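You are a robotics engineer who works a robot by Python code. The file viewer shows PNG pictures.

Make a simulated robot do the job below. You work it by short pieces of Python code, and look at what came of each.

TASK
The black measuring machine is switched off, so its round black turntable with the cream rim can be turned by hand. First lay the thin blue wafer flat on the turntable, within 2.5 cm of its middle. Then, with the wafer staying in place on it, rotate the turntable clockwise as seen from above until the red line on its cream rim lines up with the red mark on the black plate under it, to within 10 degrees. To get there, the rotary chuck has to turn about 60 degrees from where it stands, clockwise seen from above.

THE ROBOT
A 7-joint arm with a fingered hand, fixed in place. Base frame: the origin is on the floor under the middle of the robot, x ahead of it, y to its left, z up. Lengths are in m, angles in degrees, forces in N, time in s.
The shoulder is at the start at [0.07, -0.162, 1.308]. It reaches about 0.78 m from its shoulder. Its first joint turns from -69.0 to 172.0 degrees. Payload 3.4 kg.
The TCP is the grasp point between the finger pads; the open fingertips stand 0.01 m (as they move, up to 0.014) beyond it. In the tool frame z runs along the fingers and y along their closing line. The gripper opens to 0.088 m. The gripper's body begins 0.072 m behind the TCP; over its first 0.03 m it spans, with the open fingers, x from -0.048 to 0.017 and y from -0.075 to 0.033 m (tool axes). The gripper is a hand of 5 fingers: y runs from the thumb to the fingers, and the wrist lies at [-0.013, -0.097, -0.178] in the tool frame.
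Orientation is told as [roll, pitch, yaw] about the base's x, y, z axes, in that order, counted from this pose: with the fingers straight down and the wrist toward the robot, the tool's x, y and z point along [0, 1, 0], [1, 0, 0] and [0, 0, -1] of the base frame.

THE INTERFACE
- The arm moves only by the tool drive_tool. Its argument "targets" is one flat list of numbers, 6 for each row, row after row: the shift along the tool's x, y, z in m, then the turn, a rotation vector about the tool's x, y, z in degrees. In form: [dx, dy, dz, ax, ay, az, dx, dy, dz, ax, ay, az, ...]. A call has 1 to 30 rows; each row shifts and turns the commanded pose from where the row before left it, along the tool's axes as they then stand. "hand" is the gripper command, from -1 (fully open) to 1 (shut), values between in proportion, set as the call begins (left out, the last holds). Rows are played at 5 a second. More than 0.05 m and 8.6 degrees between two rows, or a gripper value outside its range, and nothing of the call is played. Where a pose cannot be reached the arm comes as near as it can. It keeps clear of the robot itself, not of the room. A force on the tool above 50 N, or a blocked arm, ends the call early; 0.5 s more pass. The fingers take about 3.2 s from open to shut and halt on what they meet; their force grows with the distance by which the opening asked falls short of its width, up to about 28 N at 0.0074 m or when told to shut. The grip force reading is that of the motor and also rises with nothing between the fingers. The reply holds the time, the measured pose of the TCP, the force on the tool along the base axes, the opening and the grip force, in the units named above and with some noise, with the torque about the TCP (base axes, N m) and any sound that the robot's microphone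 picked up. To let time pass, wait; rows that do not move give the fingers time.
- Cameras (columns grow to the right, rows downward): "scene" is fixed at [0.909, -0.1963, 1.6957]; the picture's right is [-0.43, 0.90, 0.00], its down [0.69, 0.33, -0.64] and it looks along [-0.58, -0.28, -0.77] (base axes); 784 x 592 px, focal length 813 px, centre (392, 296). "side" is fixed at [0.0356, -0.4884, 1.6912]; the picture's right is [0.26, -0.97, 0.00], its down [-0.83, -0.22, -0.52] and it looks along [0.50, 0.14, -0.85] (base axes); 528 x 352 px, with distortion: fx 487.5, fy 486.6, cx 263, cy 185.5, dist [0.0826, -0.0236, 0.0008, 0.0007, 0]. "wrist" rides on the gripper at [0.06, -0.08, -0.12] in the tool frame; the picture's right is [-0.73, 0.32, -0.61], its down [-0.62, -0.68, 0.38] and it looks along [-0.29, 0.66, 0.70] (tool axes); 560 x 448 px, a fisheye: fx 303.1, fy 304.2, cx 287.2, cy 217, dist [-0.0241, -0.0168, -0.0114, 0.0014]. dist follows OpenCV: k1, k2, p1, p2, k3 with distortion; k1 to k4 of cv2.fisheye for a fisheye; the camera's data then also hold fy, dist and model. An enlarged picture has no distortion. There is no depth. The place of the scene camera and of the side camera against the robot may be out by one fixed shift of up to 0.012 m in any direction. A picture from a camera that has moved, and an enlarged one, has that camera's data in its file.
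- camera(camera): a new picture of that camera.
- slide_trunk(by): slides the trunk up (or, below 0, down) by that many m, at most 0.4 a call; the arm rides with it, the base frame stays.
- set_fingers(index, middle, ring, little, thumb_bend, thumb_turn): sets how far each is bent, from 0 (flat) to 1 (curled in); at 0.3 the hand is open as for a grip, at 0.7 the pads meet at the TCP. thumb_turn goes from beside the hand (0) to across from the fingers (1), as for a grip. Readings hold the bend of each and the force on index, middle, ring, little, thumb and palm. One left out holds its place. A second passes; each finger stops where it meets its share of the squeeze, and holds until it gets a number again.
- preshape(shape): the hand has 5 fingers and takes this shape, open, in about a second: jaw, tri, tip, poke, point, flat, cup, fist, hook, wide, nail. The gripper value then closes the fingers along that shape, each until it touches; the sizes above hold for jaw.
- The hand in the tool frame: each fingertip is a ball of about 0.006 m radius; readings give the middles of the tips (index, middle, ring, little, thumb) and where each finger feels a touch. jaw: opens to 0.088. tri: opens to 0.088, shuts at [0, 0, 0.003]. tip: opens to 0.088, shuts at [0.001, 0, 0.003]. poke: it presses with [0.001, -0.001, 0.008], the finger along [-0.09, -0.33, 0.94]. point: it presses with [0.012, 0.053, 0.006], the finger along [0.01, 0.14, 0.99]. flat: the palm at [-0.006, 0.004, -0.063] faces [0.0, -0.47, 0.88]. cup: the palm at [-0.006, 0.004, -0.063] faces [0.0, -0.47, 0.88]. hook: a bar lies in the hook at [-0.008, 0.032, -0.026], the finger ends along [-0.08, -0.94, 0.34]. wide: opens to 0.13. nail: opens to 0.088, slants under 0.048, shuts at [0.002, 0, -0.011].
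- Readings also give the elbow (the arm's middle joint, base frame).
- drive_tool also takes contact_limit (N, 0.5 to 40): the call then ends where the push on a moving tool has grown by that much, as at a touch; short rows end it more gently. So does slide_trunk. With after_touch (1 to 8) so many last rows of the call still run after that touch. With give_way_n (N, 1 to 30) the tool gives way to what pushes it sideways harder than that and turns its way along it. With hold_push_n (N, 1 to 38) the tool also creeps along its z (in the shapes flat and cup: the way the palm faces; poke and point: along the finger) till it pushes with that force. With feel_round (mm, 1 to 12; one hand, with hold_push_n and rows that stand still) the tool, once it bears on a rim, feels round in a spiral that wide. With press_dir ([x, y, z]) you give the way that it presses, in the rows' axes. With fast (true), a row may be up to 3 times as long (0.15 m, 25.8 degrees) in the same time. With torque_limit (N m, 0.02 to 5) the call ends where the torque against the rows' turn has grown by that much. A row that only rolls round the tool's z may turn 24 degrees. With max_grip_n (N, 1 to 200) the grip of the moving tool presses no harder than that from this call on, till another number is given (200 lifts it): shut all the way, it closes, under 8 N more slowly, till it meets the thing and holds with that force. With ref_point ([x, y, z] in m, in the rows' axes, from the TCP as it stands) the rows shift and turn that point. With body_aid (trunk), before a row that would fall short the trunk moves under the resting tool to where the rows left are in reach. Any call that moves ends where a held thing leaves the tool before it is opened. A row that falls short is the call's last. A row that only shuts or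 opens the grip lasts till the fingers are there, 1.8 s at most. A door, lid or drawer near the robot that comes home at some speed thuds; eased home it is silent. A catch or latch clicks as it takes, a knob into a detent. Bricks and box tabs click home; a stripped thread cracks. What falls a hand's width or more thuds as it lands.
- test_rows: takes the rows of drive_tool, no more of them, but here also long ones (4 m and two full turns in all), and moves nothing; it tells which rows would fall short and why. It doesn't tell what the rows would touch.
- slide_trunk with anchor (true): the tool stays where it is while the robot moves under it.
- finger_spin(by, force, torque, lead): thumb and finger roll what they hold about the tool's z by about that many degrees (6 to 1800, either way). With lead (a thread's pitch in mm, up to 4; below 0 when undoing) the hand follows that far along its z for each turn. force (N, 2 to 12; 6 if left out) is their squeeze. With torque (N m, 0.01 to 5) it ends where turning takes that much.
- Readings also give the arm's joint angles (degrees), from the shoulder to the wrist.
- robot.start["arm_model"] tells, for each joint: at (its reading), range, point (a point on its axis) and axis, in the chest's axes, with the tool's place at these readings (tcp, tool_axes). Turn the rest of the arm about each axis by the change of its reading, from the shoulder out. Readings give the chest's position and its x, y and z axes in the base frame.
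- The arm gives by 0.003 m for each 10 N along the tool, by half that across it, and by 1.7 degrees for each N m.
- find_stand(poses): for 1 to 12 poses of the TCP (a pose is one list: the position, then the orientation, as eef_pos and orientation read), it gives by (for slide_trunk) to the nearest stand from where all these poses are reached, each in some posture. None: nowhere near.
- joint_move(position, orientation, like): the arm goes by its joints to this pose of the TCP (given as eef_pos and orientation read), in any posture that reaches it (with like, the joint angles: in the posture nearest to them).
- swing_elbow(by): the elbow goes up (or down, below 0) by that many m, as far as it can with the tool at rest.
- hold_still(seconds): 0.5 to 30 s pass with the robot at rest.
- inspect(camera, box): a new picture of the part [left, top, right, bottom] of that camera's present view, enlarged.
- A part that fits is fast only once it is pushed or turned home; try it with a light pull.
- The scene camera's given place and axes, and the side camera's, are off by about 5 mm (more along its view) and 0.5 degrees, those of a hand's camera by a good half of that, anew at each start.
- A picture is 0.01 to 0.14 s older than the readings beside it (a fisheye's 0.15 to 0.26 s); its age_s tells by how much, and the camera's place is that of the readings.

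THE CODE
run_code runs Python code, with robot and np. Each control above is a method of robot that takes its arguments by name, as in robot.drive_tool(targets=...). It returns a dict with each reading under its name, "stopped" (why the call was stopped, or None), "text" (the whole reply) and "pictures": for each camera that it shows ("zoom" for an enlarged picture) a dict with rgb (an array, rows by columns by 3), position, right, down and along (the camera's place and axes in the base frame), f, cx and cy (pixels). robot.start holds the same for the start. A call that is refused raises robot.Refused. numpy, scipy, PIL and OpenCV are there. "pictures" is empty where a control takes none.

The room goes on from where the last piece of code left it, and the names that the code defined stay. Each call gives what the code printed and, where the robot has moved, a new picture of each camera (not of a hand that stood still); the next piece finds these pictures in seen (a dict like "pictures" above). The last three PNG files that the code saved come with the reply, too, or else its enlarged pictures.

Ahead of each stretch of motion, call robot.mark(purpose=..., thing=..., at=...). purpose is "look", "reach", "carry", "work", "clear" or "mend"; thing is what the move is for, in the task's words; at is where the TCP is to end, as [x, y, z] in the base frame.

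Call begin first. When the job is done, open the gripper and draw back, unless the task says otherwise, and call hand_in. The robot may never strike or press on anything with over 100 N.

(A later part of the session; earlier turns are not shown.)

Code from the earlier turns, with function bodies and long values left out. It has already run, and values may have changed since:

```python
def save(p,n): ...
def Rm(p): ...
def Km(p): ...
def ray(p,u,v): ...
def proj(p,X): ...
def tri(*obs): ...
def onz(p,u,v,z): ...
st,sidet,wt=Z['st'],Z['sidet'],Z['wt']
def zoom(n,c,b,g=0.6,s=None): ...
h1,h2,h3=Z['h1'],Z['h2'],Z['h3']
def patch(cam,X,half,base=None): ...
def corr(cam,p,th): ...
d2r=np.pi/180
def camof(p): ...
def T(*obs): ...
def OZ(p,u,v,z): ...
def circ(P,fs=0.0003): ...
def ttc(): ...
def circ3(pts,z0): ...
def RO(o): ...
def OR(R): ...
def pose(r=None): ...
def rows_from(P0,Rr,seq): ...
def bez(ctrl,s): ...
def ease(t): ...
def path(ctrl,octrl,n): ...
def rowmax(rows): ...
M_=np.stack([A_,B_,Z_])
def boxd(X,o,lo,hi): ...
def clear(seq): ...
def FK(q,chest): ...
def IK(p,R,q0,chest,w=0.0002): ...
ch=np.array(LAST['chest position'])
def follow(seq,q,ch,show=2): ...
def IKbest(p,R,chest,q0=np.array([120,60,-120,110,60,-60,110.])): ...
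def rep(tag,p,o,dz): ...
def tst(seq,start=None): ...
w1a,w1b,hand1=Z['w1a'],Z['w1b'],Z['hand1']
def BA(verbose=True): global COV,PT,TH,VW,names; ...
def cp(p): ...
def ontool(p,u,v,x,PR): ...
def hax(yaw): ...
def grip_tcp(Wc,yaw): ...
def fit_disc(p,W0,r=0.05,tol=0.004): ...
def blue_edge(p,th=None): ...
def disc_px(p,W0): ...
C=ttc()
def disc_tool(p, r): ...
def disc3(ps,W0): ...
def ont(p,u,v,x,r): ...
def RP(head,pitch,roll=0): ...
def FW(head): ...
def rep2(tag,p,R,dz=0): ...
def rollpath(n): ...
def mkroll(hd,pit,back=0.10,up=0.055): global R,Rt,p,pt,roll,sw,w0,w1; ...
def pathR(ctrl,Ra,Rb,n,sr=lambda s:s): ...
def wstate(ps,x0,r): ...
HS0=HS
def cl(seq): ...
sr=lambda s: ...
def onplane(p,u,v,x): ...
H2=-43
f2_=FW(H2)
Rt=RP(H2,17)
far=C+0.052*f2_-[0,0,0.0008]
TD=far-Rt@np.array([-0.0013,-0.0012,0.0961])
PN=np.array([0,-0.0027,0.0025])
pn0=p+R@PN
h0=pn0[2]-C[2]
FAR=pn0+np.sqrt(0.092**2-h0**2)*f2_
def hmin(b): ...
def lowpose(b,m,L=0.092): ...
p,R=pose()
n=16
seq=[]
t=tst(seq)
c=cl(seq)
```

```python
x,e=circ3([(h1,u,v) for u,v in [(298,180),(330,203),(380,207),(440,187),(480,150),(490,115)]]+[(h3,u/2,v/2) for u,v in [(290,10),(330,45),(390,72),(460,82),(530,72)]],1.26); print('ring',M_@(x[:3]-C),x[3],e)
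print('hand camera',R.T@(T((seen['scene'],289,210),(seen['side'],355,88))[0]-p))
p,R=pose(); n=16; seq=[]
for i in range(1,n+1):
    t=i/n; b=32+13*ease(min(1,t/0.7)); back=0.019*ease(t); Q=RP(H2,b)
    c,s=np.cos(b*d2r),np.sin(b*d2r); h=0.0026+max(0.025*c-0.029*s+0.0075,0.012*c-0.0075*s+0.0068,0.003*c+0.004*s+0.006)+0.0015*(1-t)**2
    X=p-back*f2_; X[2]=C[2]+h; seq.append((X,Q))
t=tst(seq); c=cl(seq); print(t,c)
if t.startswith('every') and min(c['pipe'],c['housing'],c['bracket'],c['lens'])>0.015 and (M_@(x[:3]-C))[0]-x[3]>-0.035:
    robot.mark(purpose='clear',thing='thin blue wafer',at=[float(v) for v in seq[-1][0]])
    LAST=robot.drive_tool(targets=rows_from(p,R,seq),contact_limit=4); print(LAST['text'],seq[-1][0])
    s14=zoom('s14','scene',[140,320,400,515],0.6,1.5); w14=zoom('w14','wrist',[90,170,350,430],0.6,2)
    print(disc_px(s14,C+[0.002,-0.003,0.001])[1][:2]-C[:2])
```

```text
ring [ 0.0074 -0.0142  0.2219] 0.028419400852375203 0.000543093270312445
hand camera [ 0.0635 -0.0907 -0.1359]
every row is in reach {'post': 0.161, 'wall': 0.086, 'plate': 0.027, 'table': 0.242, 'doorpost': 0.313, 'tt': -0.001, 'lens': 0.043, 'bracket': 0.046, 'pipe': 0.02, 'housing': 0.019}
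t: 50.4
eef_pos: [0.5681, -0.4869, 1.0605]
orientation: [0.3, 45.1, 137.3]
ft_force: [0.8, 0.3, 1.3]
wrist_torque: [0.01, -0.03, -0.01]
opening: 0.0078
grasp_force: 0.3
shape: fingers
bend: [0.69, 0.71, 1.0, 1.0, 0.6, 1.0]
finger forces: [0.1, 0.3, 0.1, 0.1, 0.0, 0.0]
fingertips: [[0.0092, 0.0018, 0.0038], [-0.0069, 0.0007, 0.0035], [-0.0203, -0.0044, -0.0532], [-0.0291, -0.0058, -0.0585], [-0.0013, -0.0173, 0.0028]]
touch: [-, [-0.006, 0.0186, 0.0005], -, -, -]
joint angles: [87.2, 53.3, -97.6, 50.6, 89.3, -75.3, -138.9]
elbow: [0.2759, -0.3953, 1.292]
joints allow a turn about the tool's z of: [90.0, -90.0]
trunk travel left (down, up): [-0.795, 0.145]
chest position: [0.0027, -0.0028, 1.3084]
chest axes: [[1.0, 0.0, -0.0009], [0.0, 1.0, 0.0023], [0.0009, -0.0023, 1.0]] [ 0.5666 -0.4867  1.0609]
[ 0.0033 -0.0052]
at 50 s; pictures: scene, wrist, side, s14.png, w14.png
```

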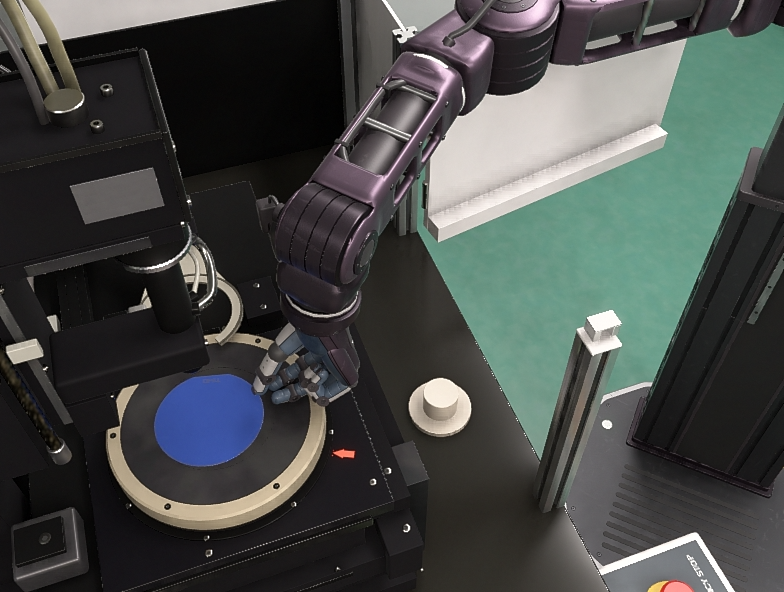

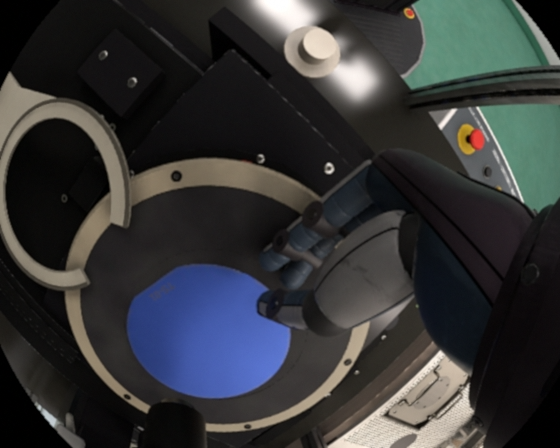

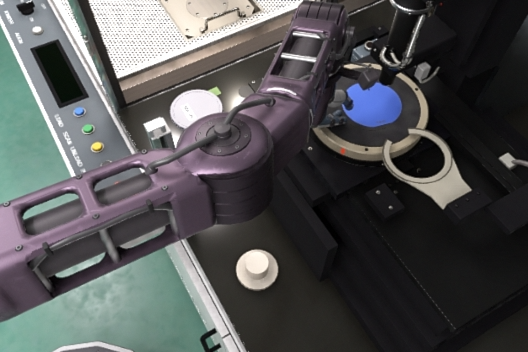

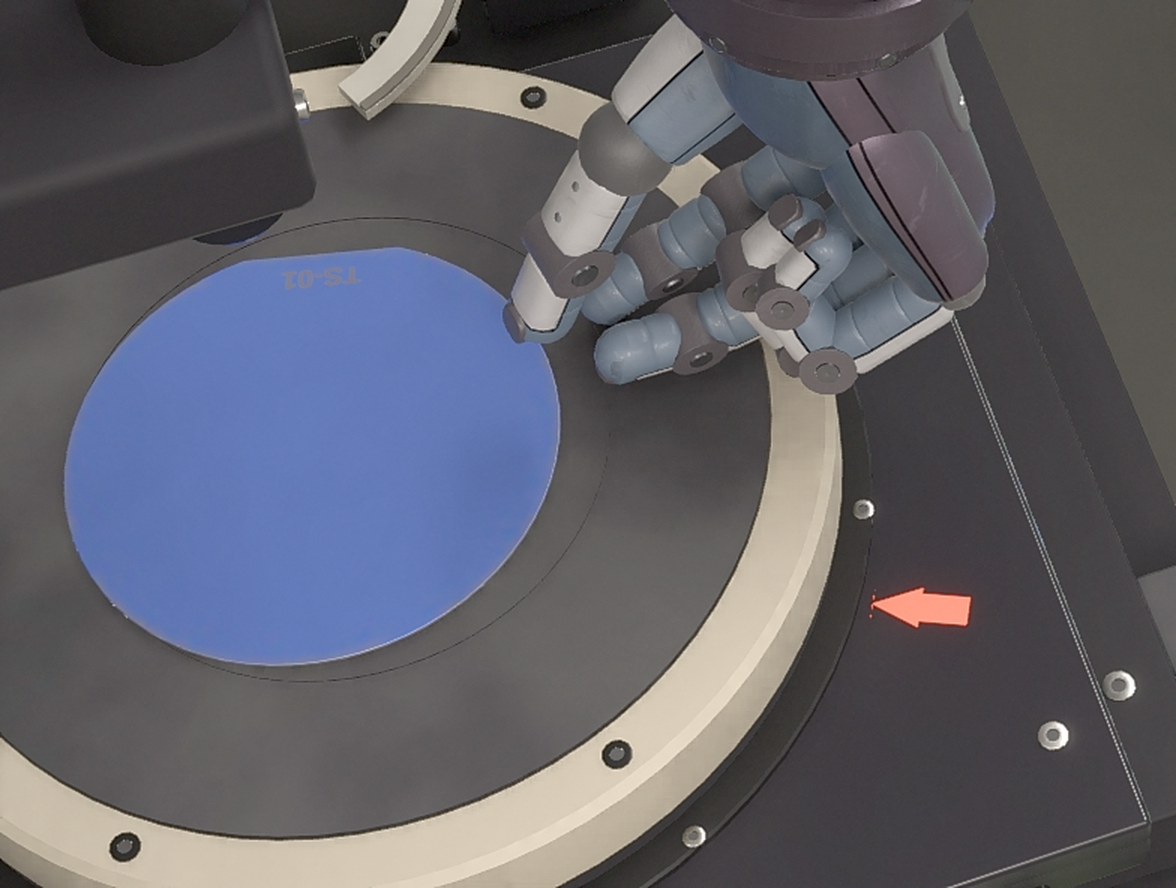

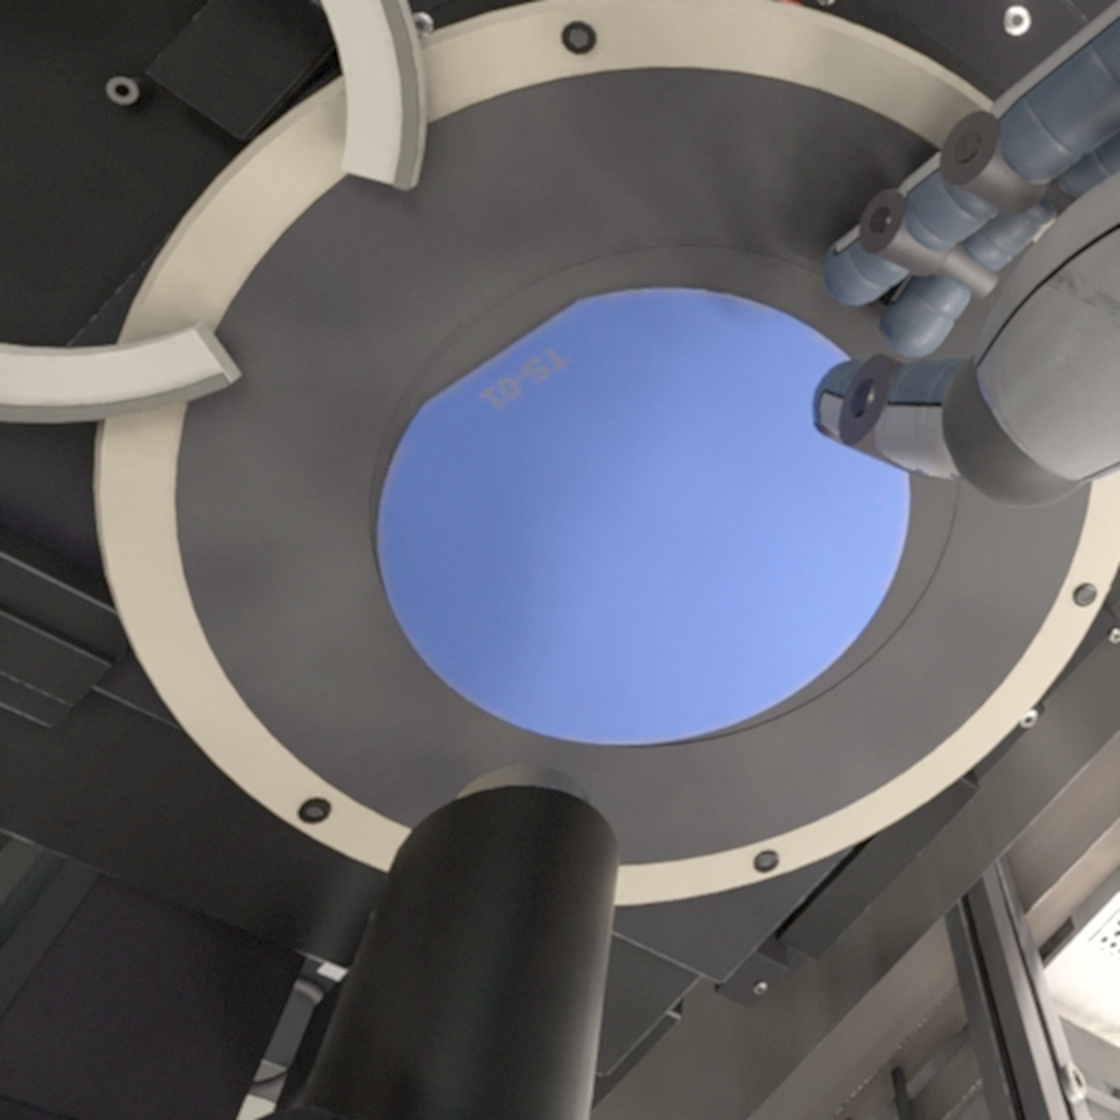

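```python
def pol(X): d=X-C; return round(float(np.hypot(*d[:2])),4),round(float(np.degrees(np.arctan2(d[1],d[0]))%360),2),round(float(d[2]),4)
print('line top',pol(T((sidet,398/2,522/2),(w1a,729/2,961/2))[0]),'line tip',pol(T((sidet,395/2,556/2),(w1a,708/2,993/2))[0]))
print('arrow tip',pol(T((st,612,339),(sidet,194/2,362/2),(w1a,318/2,862/2))[0]),'tail',pol(T((st,663,342),(sidet,136/2,366/2),(w1a,249/2,892/2))[0]))
def screws(rot_guess):
    z=robot.inspect(camera='scene',box=[90,310,390,560])['pictures']['zoom']; q=cp(z); g=np.asarray(z['rgb']).astype(float).mean(2); out=[]
    for k in range(6):
        a=(7.25+60*k-rot_guess); best=None
        for da in np.arange(-14,14.1,0.5):
            X=C+0.0933*FW(a+da); u,v=proj(q,X)[0]; ring=[proj(q,X+0.0047*FW(b))[0] for b in range(0,360,30)]; core=[proj(q,X+0.002*FW(b))[0] for b in range(0,360,45)]
            s=np.min([g[int(round(b)),int(round(a_))] for a_,b in ring])-np.max([g[int(round(b)),int(round(a_))] for a_,b in core])
            if best is None or s>best[0]: best=(s,u,v)
        if best[0]>50:
            u,v=int(round(best[1])),int(round(best[2])); yy,xx=np.mgrid[v-11:v+12,u-11:u+12]; m=(g[yy,xx]<115)&((xx-u)**2+(yy-v)**2<=115)
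            out.append(round((7.25+60*k-pol(onz(q,xx[m].mean(),yy[m].mean(),C[2]))[1]+180)%360-180,1))
    return out,z
print('turned so far',screws(0)[0])
d14=zoom('d14','side',[275,55,435,165],0.6); x14=disc3((s14,d14),C+[0.003,-0.005,0.001]); print(pol(x14[:3]))
TIP=np.array([0,0.0133,0.003])
def rimpose(a,r,h=-0.010,b=30):
    Q=RP(a-180,b); return C+r*FW(a)+[0,0,h]-Q@TIP,Q
A0=164; p,R=pose(); e,Q=rimpose(A0,0.112)
ctrl=[p,p-0.02*f2_+[0,0,0.02],C+0.115*FW(155)+[0,0,0.05],e+0.008*FW(A0)+[0,0,0.02],e]
seq=pathR(ctrl,R,Q,14); arc=[rimpose(a,0.106) for a in np.linspace(A0,A0-66,12)]
print(tst(seq+arc),cl(seq),cl(arc)); print([pol(a+b@TIP) for a,b in seq]); q=follow(seq[-1:]+arc,np.array(LAST['joint angles']),ch,4)
```

```text
line top (0.1003, 165.82, -0.0041) line tip (0.1004, 166.85, -0.0206)
arrow tip (0.1088, 104.99, -0.0311) tail (0.1291, 105.91, -0.0308)
turned so far [-0.0, 0.1, 0.0, -0.0]
disc [ 0.6161 -0.5318  1.049 ] tilt [0.0338 0.0293] 521 720 0.00019027881574445318
(0.006, 307.2, 0.0017)
every row is in reach {'post': 0.162, 'wall': 0.055, 'plate': 0.011, 'table': 0.226, 'doorpost': 0.239, 'tt': -0.007, 'lens': 0.05, 'bracket': 0.052, 'pipe': 0.025, 'housing': 0.024} {'post': 0.093, 'wall': 0.054, 'plate': 0.011, 'table': 0.226, 'doorpost': 0.242, 'tt': -0.008, 'lens': 0.095, 'bracket': 0.097, 'pipe': 0.08, 'housing': 0.096}
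[(0.068, 137.85, 0.0026), (0.0708, 138.2, 0.0052), (0.0751, 139.3, 0.009), (0.0809, 141.38, 0.0134), (0.0879, 144.36, 0.0177), (0.0955, 148.0, 0.0209), (0.1033, 151.99, 0.022), (0.1101, 155.93, 0.0199), (0.1144, 159.29, 0.0145), (0.1158, 161.68, 0.0073), (0.1152, 163.09, 0.0002), (0.1138, 163.76, -0.0053), (0.1125, 163.97, -0.0088), (0.112, 164.0, -0.01)]
0 [ 0.509 -0.497  1.05 ] [  0.  60. 164.] [  83.   78.  -99.   85.   79.  -53. -152.] 0.0 elbow [ 0.16 -0.46  1.29]
4 [ 0.528 -0.47   1.05 ] [  0.  60. 146.] [  84.   71. -100.   87.   69.  -61. -122.] 0.0 elbow [ 0.2  -0.44  1.29]
8 [ 0.558 -0.441  1.05 ] [ -0.  60. 122.] [ 84.  56. -99.  75.  67. -72. -96.] 0.0 elbow [ 0.26 -0.4   1.29]
12 [ 0.598 -0.426  1.05 ] [-0. 60. 98.] [  87.   34. -109.   39.   81.  -74.  -88.] 0.0 elbow [ 0.34 -0.31  1.28]
at 50 s; pictures: scene, wrist, side, d14.png
```

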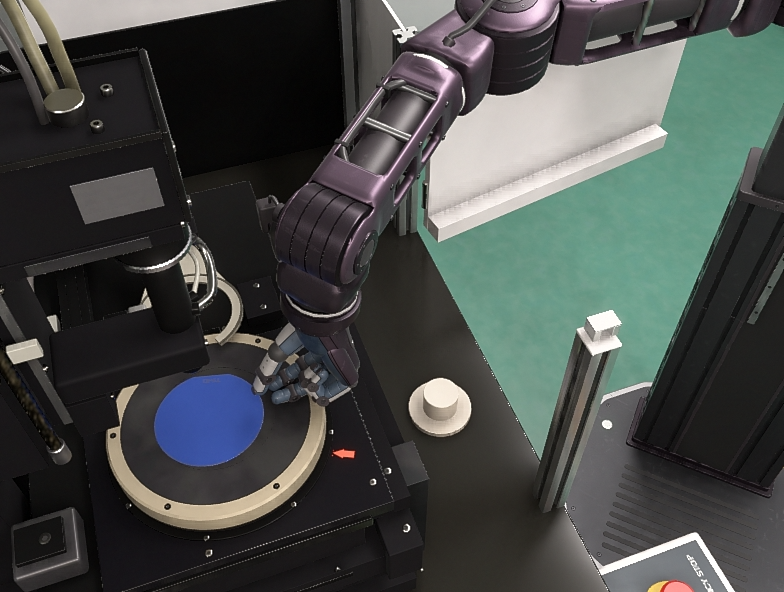

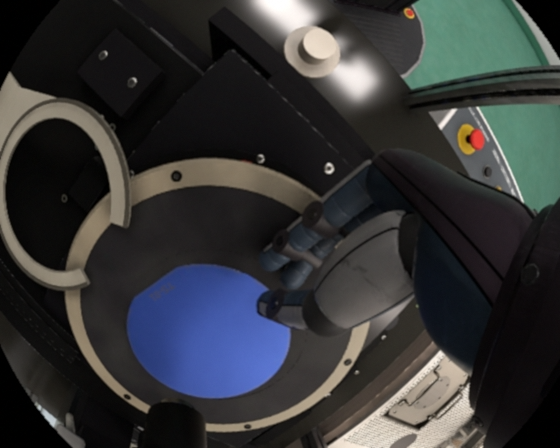

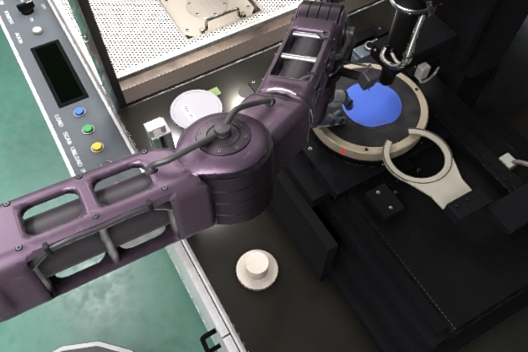

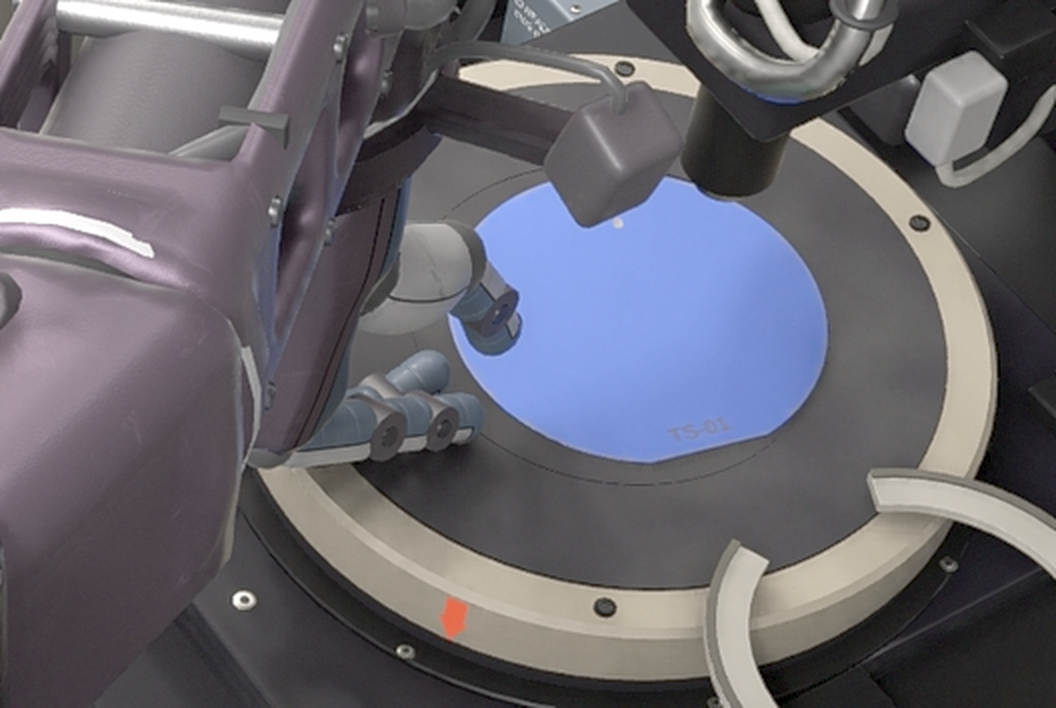

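```python
A0=166; p,R=pose(); e,Q=rimpose(A0,0.1105)
ctrl=[p+[0,0,0.003],p-0.008*f2_+[0,0,0.032],C+0.115*FW(156)+[0,0,0.045],e+0.010*FW(A0)+[0,0,0.018],e]
seq=pathR(ctrl,R,Q,13); t=tst(seq); print(t,[pol(a+b@TIP) for a,b in seq])
if t.startswith('every'):
    robot.mark(purpose='reach',thing='cream rim of the turntable',at=[float(v) for v in e])
    LAST=robot.drive_tool(targets=rows_from(p,R,seq),hand=0.64,max_grip_n=20); print(LAST['text'],e)
    P,R=pose(); print([pol(P+R@np.array(tp)) for tp in LAST['fingertips']])
    print('turned',screws(0)[0])
    s15=zoom('s15','scene',[200,280,360,400],0.6,1.5); w15=zoom('w15','wrist',[190,160,370,340],0.6,1.5); d15=zoom('d15','side',[290,110,400,183],0.6)
```

```text
every row is in reach [(0.0675, 137.87, 0.0061), (0.0692, 138.39, 0.0102), (0.0728, 140.1, 0.0156), (0.0789, 143.26, 0.0207), (0.0869, 147.36, 0.0238), (0.0959, 151.75, 0.0243), (0.1046, 155.96, 0.0218), (0.1113, 159.69, 0.0164), (0.1147, 162.66, 0.0089), (0.1148, 164.63, 0.0013), (0.1131, 165.63, -0.0048), (0.1112, 165.95, -0.0087), (0.1105, 166.0, -0.01)]
t: 53.4
eef_pos: [0.5072, -0.5004, 1.0502]
orientation: [-0.5, 59.8, 165.2]
ft_force: [-0.8, -0.1, -0.5]
wrist_torque: [-0.01, -0.02, 0.03]
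opening: 0.0154
grasp_force: 0.0
shape: tri
bend: [0.62, 0.62, 0.95, 0.96, 0.63, 1.0]
finger forces: [0.0, 0.0, 0.1, 0.1, 0.1, 0.1]
fingertips: [[0.0078, 0.0142, 0.0041], [-0.0084, 0.0133, 0.0035], [-0.0212, -0.0055, -0.0468], [-0.0314, -0.0078, -0.0524], [-0.0002, -0.0149, 0.0033]]
joint angles: [84.6, 79.2, -100.3, 85.6, 80.4, -53.2, -154.8]
elbow: [0.1543, -0.4587, 1.2933]
joints allow a turn about the tool's z of: [70.0, -120.0]
trunk travel left (down, up): [-0.795, 0.145]
chest position: [0.0001, -0.003, 1.3087]
chest axes: [[1.0, 0.0, -0.0003], [0.0, 1.0, 0.0026], [0.0003, -0.0026, 1.0]] [ 0.5092 -0.5013  1.0503]
[(0.1125, 169.73, -0.0115), (0.1126, 161.47, -0.0103), (0.1478, 157.55, 0.0313), (0.1531, 153.97, 0.0361), (0.0983, 165.72, 0.0141)]
turned [-0.0, 0.1, -0.0, -0.0, -0.0]
at 53 s; pictures: scene, wrist, side, s15.png, w15.png, d15.png
```

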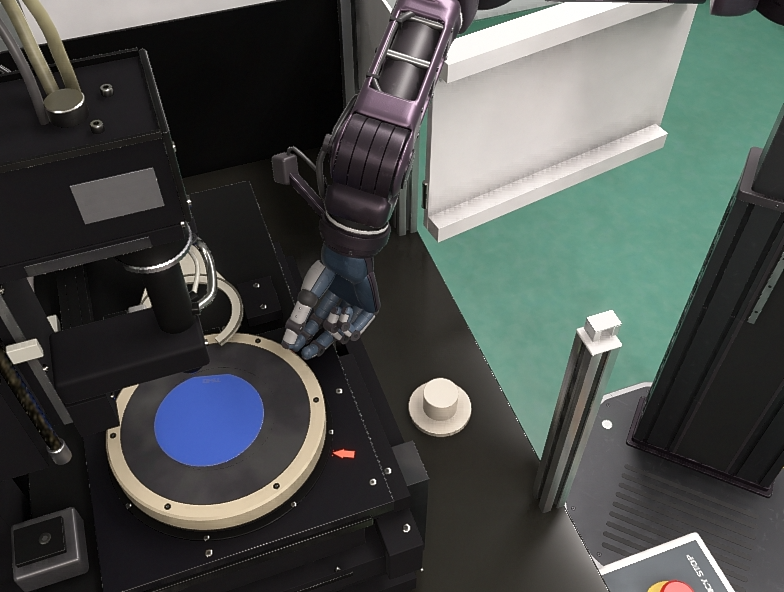

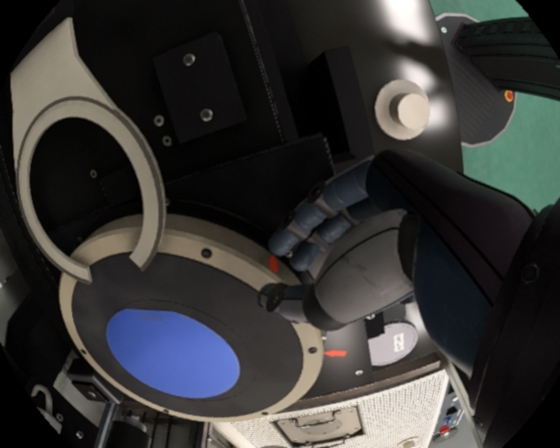

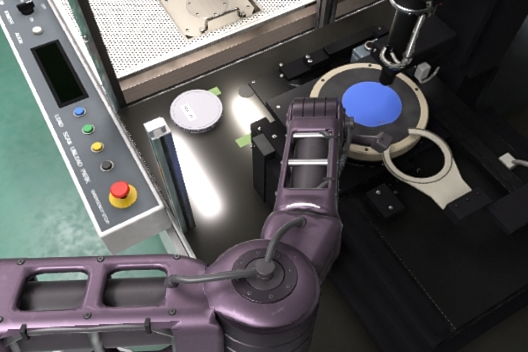

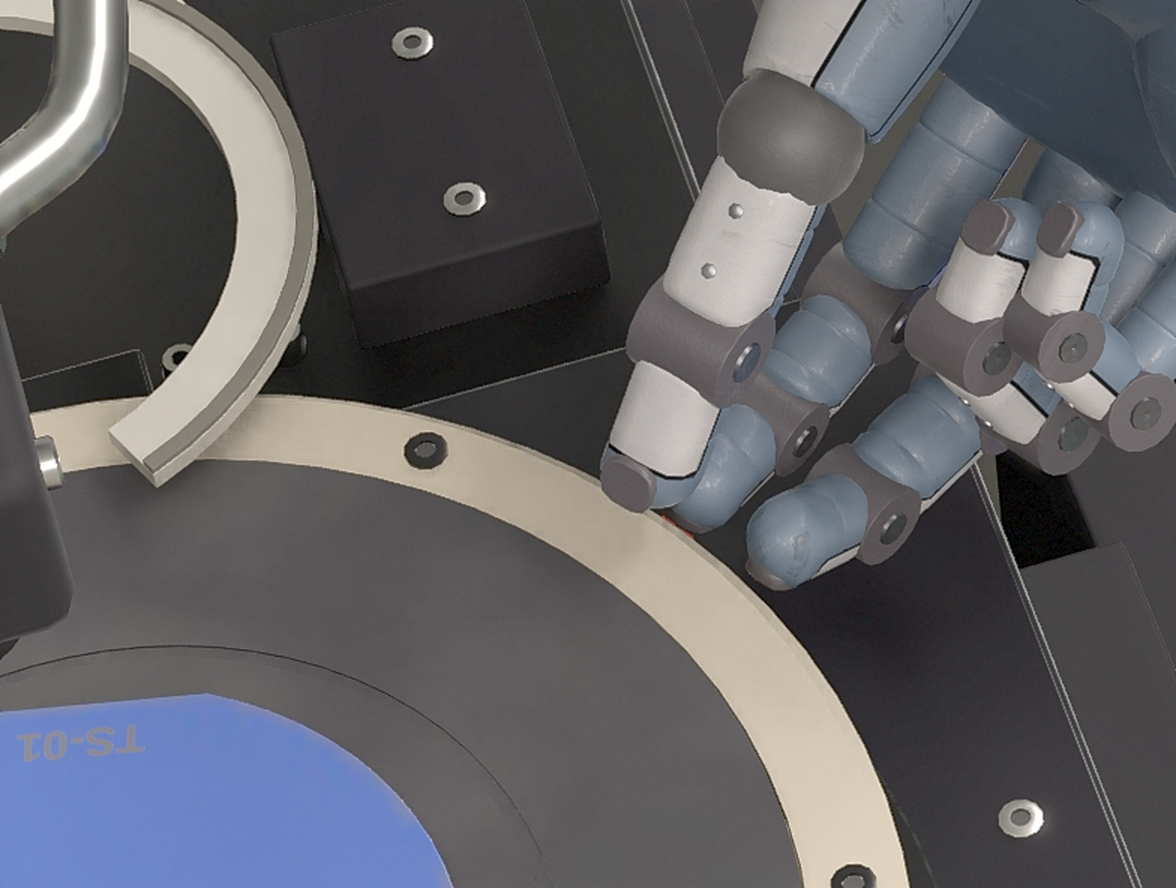

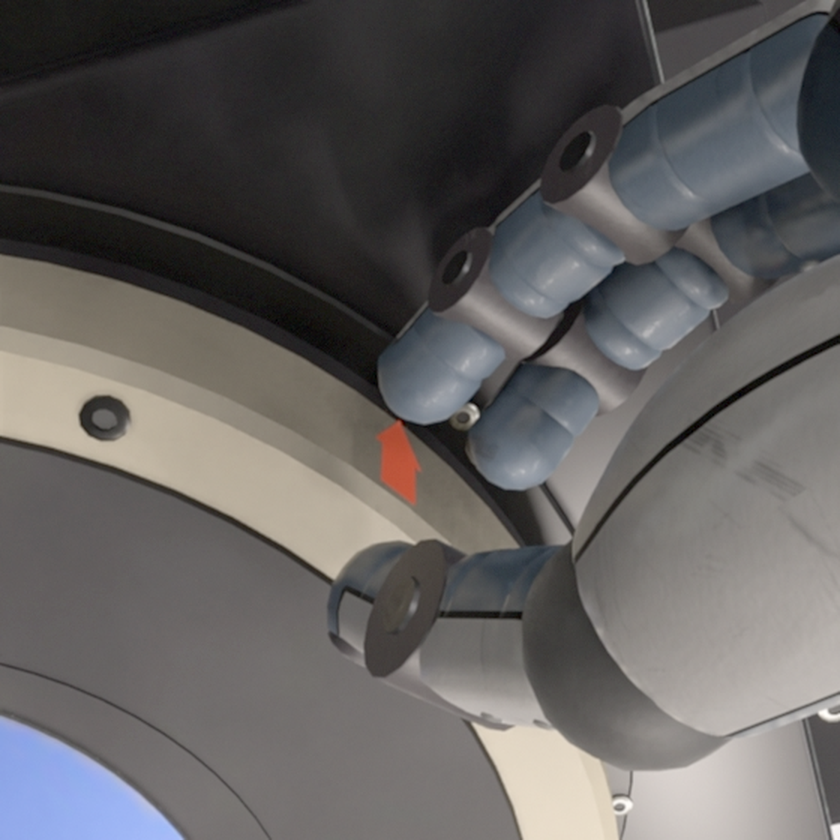

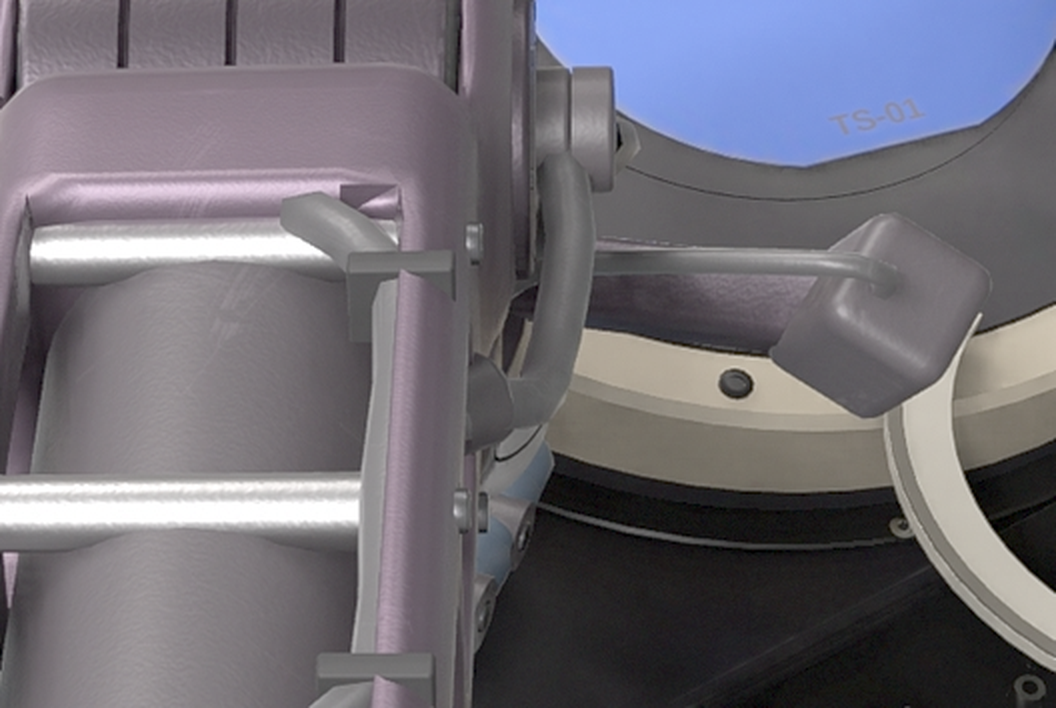

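```python
def arcrows(deg,n,r=0.106):
    return rows_from(*rimpose(150,r),[rimpose(150-deg*ease(i/n),r) for i in range(1,n+1)])
PD=[0,-0.5,0.866]
robot.mark(purpose='work',thing='turntable',at=[float(v) for v in rimpose(105,0.106)[0]])
LAST=robot.drive_tool(targets=[0]*24+arcrows(20,8),hold_push_n=4,press_dir=PD); print(LAST['text'])
P,R=pose(); print([pol(P+R@np.array(tp)) for tp in LAST['fingertips']])
print('turned',screws(12)[0])
s16=zoom('s16','scene',[140,310,400,505],0.6,1.5); w16=zoom('w16','wrist',[190,160,370,340],0.6,1.5)
print(pol(np.r_[disc_px(s16,C+[0.002,-0.005,0.0017])[1][:2],C[2]]))
```

```text
t: 56.4
eef_pos: [0.5293, -0.4686, 1.0511]
orientation: [-0.6, 59.6, 145.4]
ft_force: [-4.2, 3.2, 0.0]
wrist_torque: [0.08, 0.08, 0.01]
opening: 0.015
grasp_force: 0.0
shape: tri
bend: [0.62, 0.62, 0.95, 0.96, 0.63, 1.0]
finger forces: [0.0, 4.8, 0.0, 0.1, 0.1, 0.0]
fingertips: [[0.0078, 0.0142, 0.0041], [-0.0065, 0.0147, 0.0045], [-0.0212, -0.0055, -0.0468], [-0.0314, -0.0078, -0.0524], [-0.0002, -0.0149, 0.0033]]
touch: [-, [-0.0043, 0.0134, 0.0098], -, -, -]
joint angles: [84.6, 70.3, -99.5, 86.7, 69.3, -62.0, -121.7]
elbow: [0.1996, -0.4403, 1.2944]
joints allow a turn about the tool's z of: [80.0, -80.0]
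trunk travel left (down, up): [-0.795, 0.145]
chest position: [-0.0002, -0.0028, 1.3079]
chest axes: [[1.0, 0.0001, 0.0003], [-0.0001, 1.0, 0.0018], [-0.0003, -0.0018, 1.0]]
[(0.1055, 149.13, -0.0106), (0.1055, 141.36, -0.0112), (0.1411, 136.59, 0.0323), (0.1467, 132.9, 0.0372), (0.0913, 144.69, 0.015)]
turned [18.8, 18.9, 18.8, 19.0]
(0.006, 288.07, 0.0)
at 56 s; pictures: scene, wrist, side, s16.png, w16.png
```

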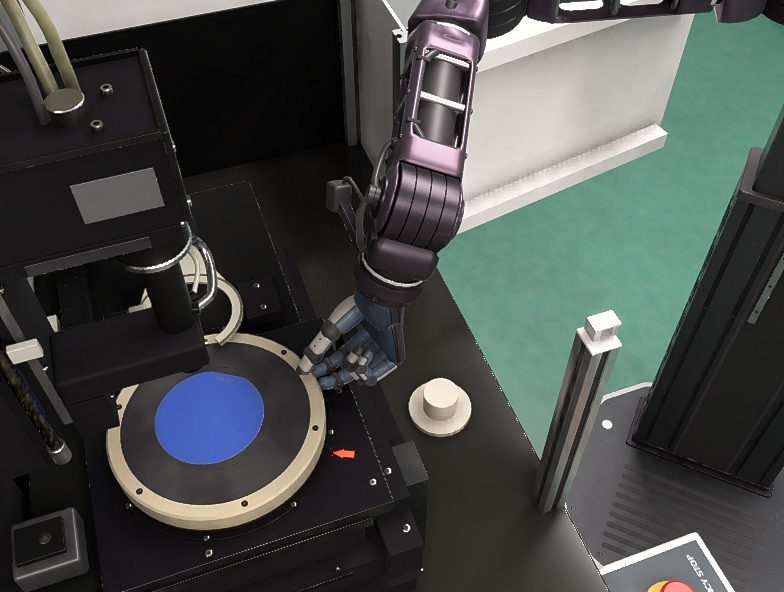

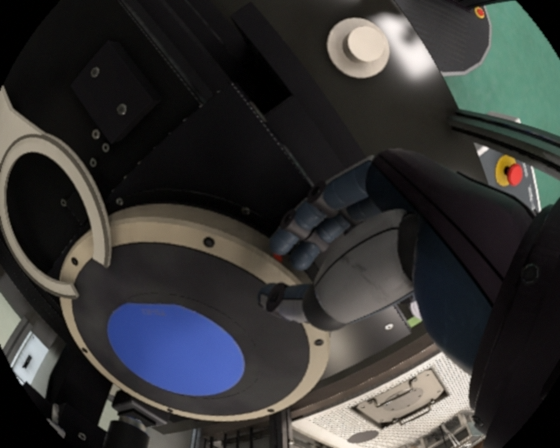

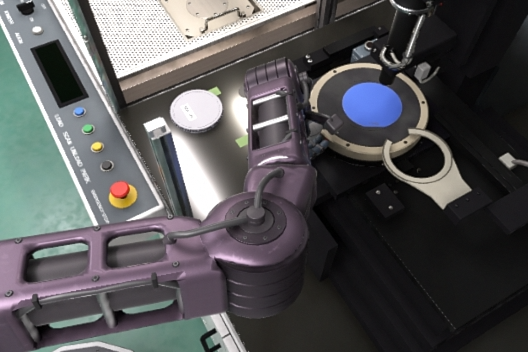

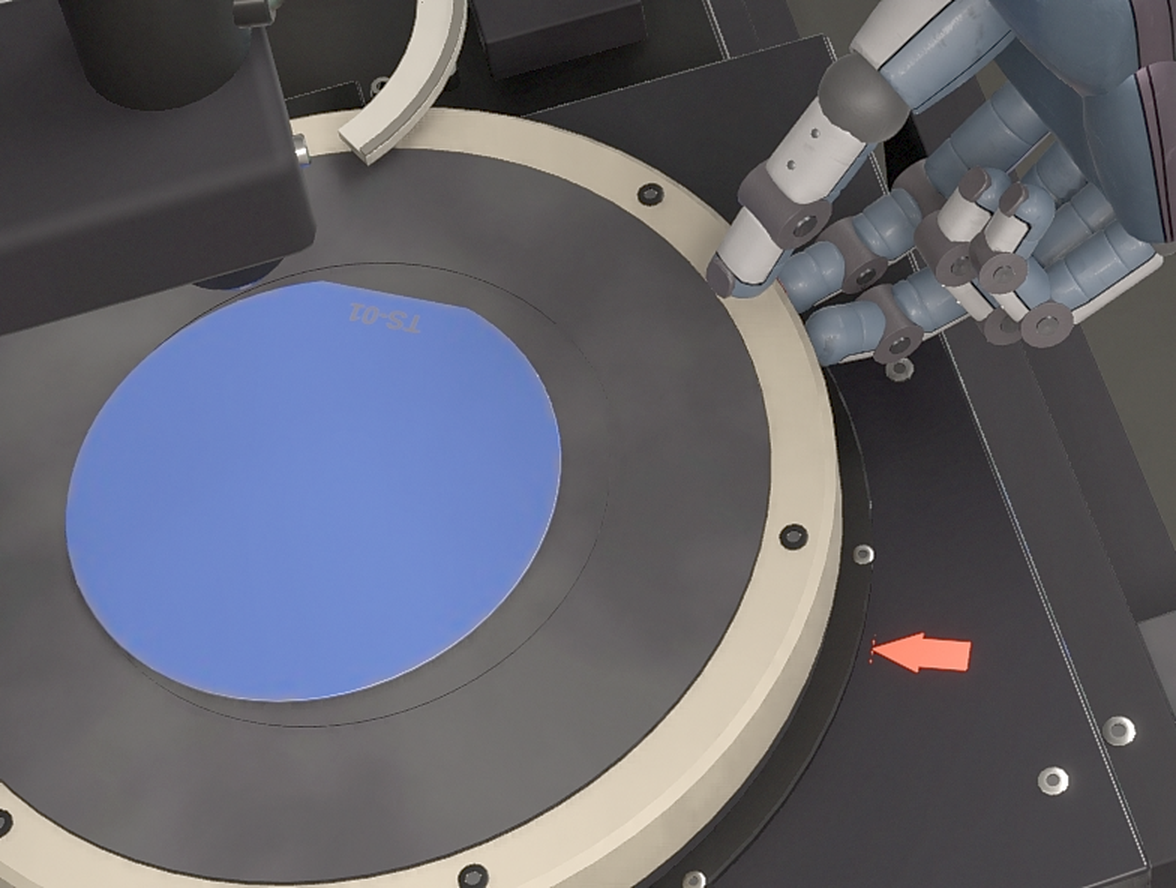

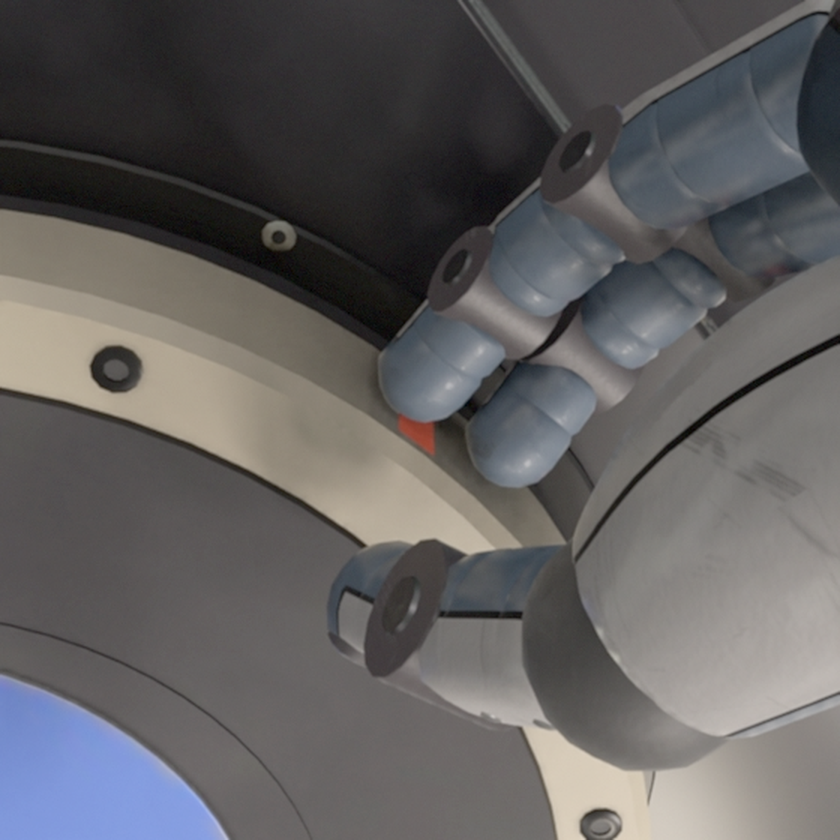

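```python
rows=arcrows(42.3,15); t=robot.test_rows(targets=rows)['text'].split('\n')[0]; print(t)
if t.startswith('every'):
    LAST=robot.drive_tool(targets=rows,hold_push_n=4,press_dir=PD); print(LAST['text'])
    P,R=pose(); print([pol(P+R@np.array(tp)) for tp in LAST['fingertips']])
    print('turned',screws(58)[0])
    s17=zoom('s17','scene',[140,330,400,525],0.6,1.5); w17=zoom('w17','wrist',[190,160,370,340],0.6,1.5)
    print(pol(np.r_[disc_px(s17,C+[-0.002,-0.0055,0.0017])[1][:2],C[2]]))
```

```text
every row is in reach
t: 59.9
eef_pos: [0.5923, -0.4278, 1.0508]
orientation: [-0.3, 59.5, 103.4]
ft_force: [-1.5, 2.0, 1.7]
wrist_torque: [0.09, 0.01, -0.01]
opening: 0.0164
grasp_force: 0.0
shape: tri
bend: [0.63, 0.62, 0.95, 0.96, 0.63, 1.0]
finger forces: [0.0, 3.0, 0.1, 0.1, 0.0, 0.0]
fingertips: [[0.0069, 0.0136, 0.0022], [-0.0066, 0.014, 0.0043], [-0.0212, -0.0055, -0.0468], [-0.0314, -0.0078, -0.0524], [-0.0002, -0.0149, 0.0033]]
touch: [-, [-0.0032, 0.0116, 0.0099], -, -, -]
joint angles: [83.1, 40.6, -95.7, 51.0, 69.2, -78.2, -88.6]
elbow: [0.3193, -0.3386, 1.274]
joints allow a turn about the tool's z of: [130.0, -20.0]
trunk travel left (down, up): [-0.795, 0.145]
chest position: [0.0005, -0.001, 1.3077]
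chest axes: [[1.0, 0.0, -0.0008], [0.0, 1.0, 0.0012], [0.0008, -0.0012, 1.0]]
[(0.1063, 105.29, -0.0094), (0.1051, 97.94, -0.0108), (0.141, 93.46, 0.032), (0.1467, 89.8, 0.0369), (0.0909, 101.13, 0.0146)]
turned [61.2, 61.3, 61.3, 61.6, 61.3]
(0.0059, 243.9, 0.0)
at 60 s; pictures: scene, wrist, side, s17.png, w17.png
```

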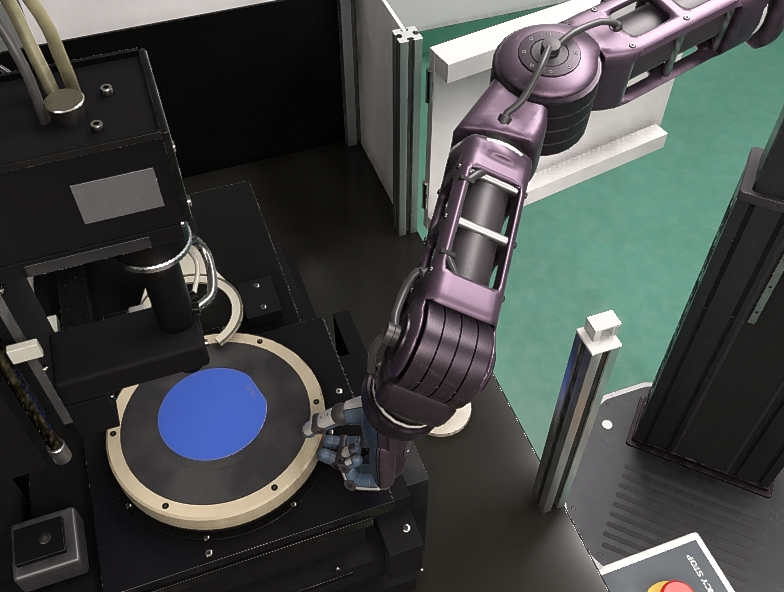

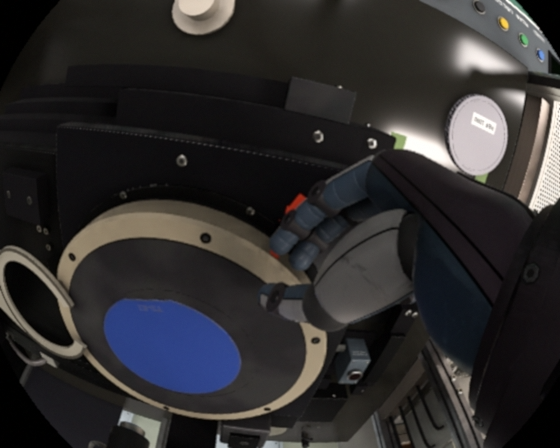

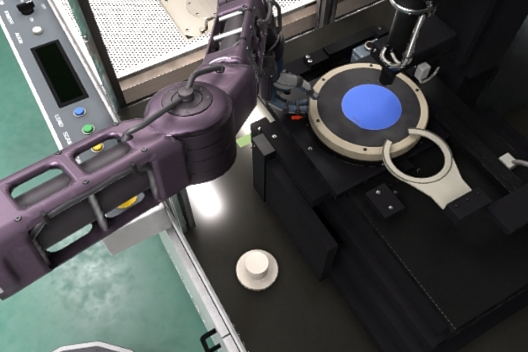

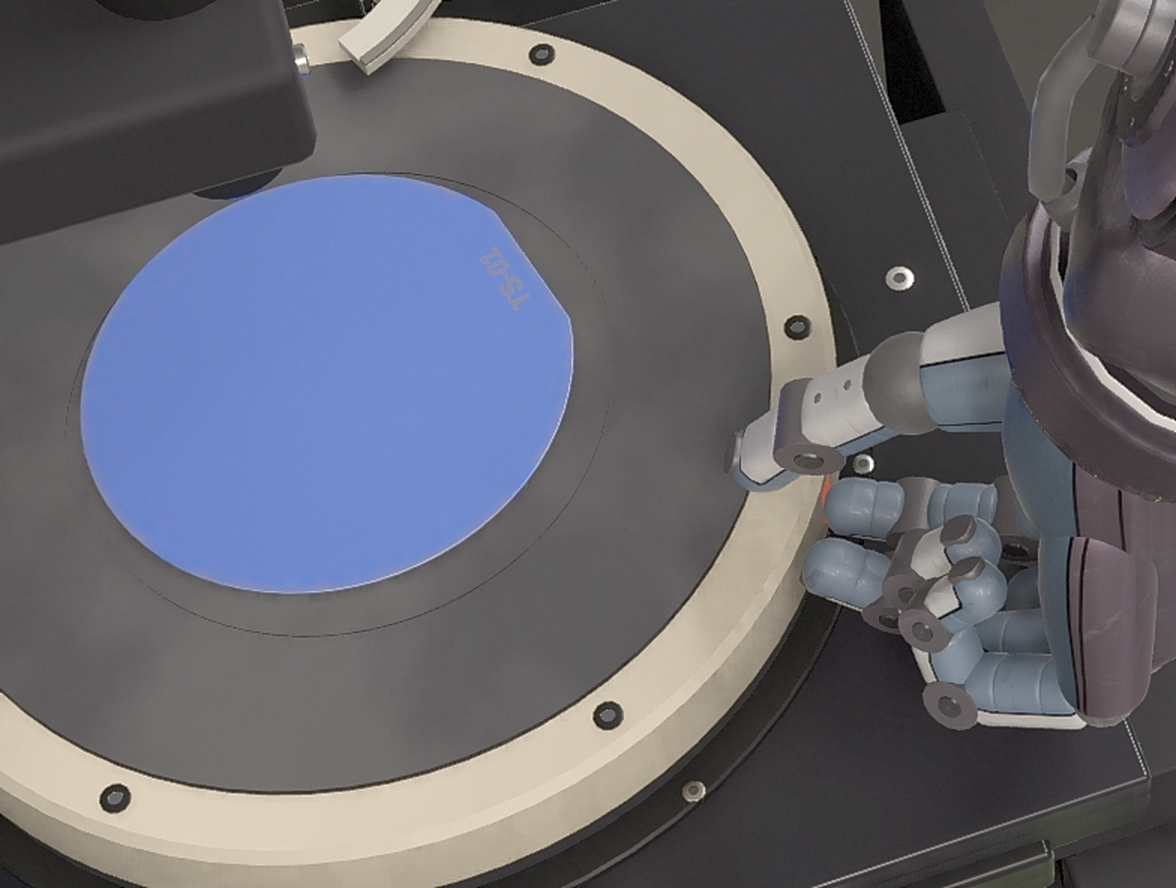

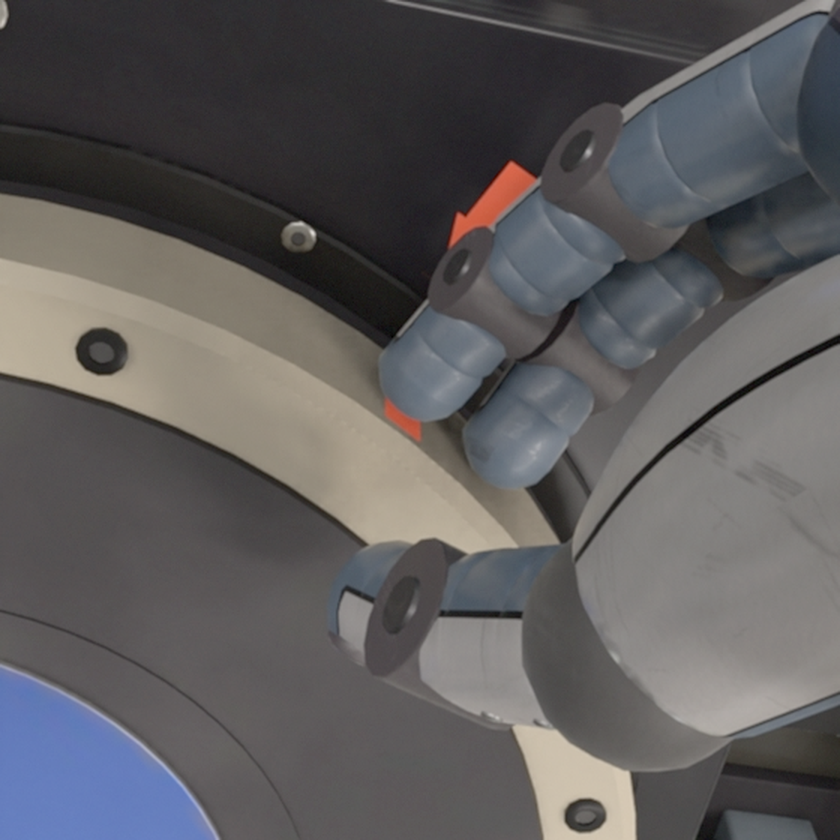

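```python
p,R=pose(); out=FW(101); e=C+0.165*FW(128)+[0,0,0.10]; Q=RP(-48,18)
ctrl=[p+0.004*out+[0,0,0.002],p+0.03*out+[0,0,0.022],e+[0.025,0.012,-0.02],e]
seq=pathR(ctrl,R,Q,15,lambda s:s*s*(3-2*s)); HS=HS0+[((0,0.05,0),0.015),((0,-0.05,0),0.008)]
c=cl(seq[6:]); t=tst(seq); print(c,t)
if t.startswith('every') and min(c.values())>0.012:
    robot.mark(purpose='clear',thing='turntable',at=[float(v) for v in e])
    LAST=robot.drive_tool(targets=rows_from(p,R,seq),hand=-1); print(LAST['text'])
    print('turned',screws(60)[0])
    s18=zoom('s18','scene',[100,320,390,540],0.7,1.5); w18=zoom('w18','wrist',[130,130,370,370],0.6,1.5); d18=zoom('d18','side',[275,55,435,165],0.6)
    print(pol(np.r_[disc_px(s18,C+[-0.002,-0.0055,0.0017])[1][:2],C[2]]))
```

```text
{'post': 0.068, 'wall': 0.058, 'plate': 0.019, 'table': 0.231, 'doorpost': 0.362, 'tt': 0.03, 'lens': 0.107, 'bracket': 0.092, 'pipe': 0.091, 'housing': 0.118} every row is in reach
t: 63.0
eef_pos: [0.5109, -0.3984, 1.1466]
orientation: [0.4, 72.2, 132.3]
ft_force: [-0.1, 0.4, 0.9]
wrist_torque: [0.02, 0.0, 0.0]
opening: 0.0879
grasp_force: 0.0
shape: tri
bend: [0.3, 0.3, 0.95, 0.96, 0.3, 0.97]
finger forces: [0.0, 0.1, 0.0, 0.0, 0.0, 0.0]
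fingertips: [[0.0069, 0.049, 0.0016], [-0.0074, 0.0496, 0.0041], [-0.0212, -0.0055, -0.0468], [-0.0314, -0.0078, -0.0524], [0.0005, -0.0506, 0.0008]]
joint angles: [113.7, 64.6, -123.0, 109.7, 59.7, -78.5, -82.3]
elbow: [0.2155, -0.4305, 1.3554]
joints allow a turn about the tool's z of: [140.0, -30.0]
trunk travel left (down, up): [-0.795, 0.145]
chest position: [0.0004, -0.0029, 1.307]
chest axes: [[1.0, 0.0, -0.0004], [0.0, 1.0, 0.0023], [0.0004, -0.0023, 1.0]]
turned [61.2, 61.3, 61.3, 61.3, 61.3]
(0.0059, 244.14, 0.0)
at 63 s; pictures: scene, wrist, side, s18.png, w18.png, d18.png
```

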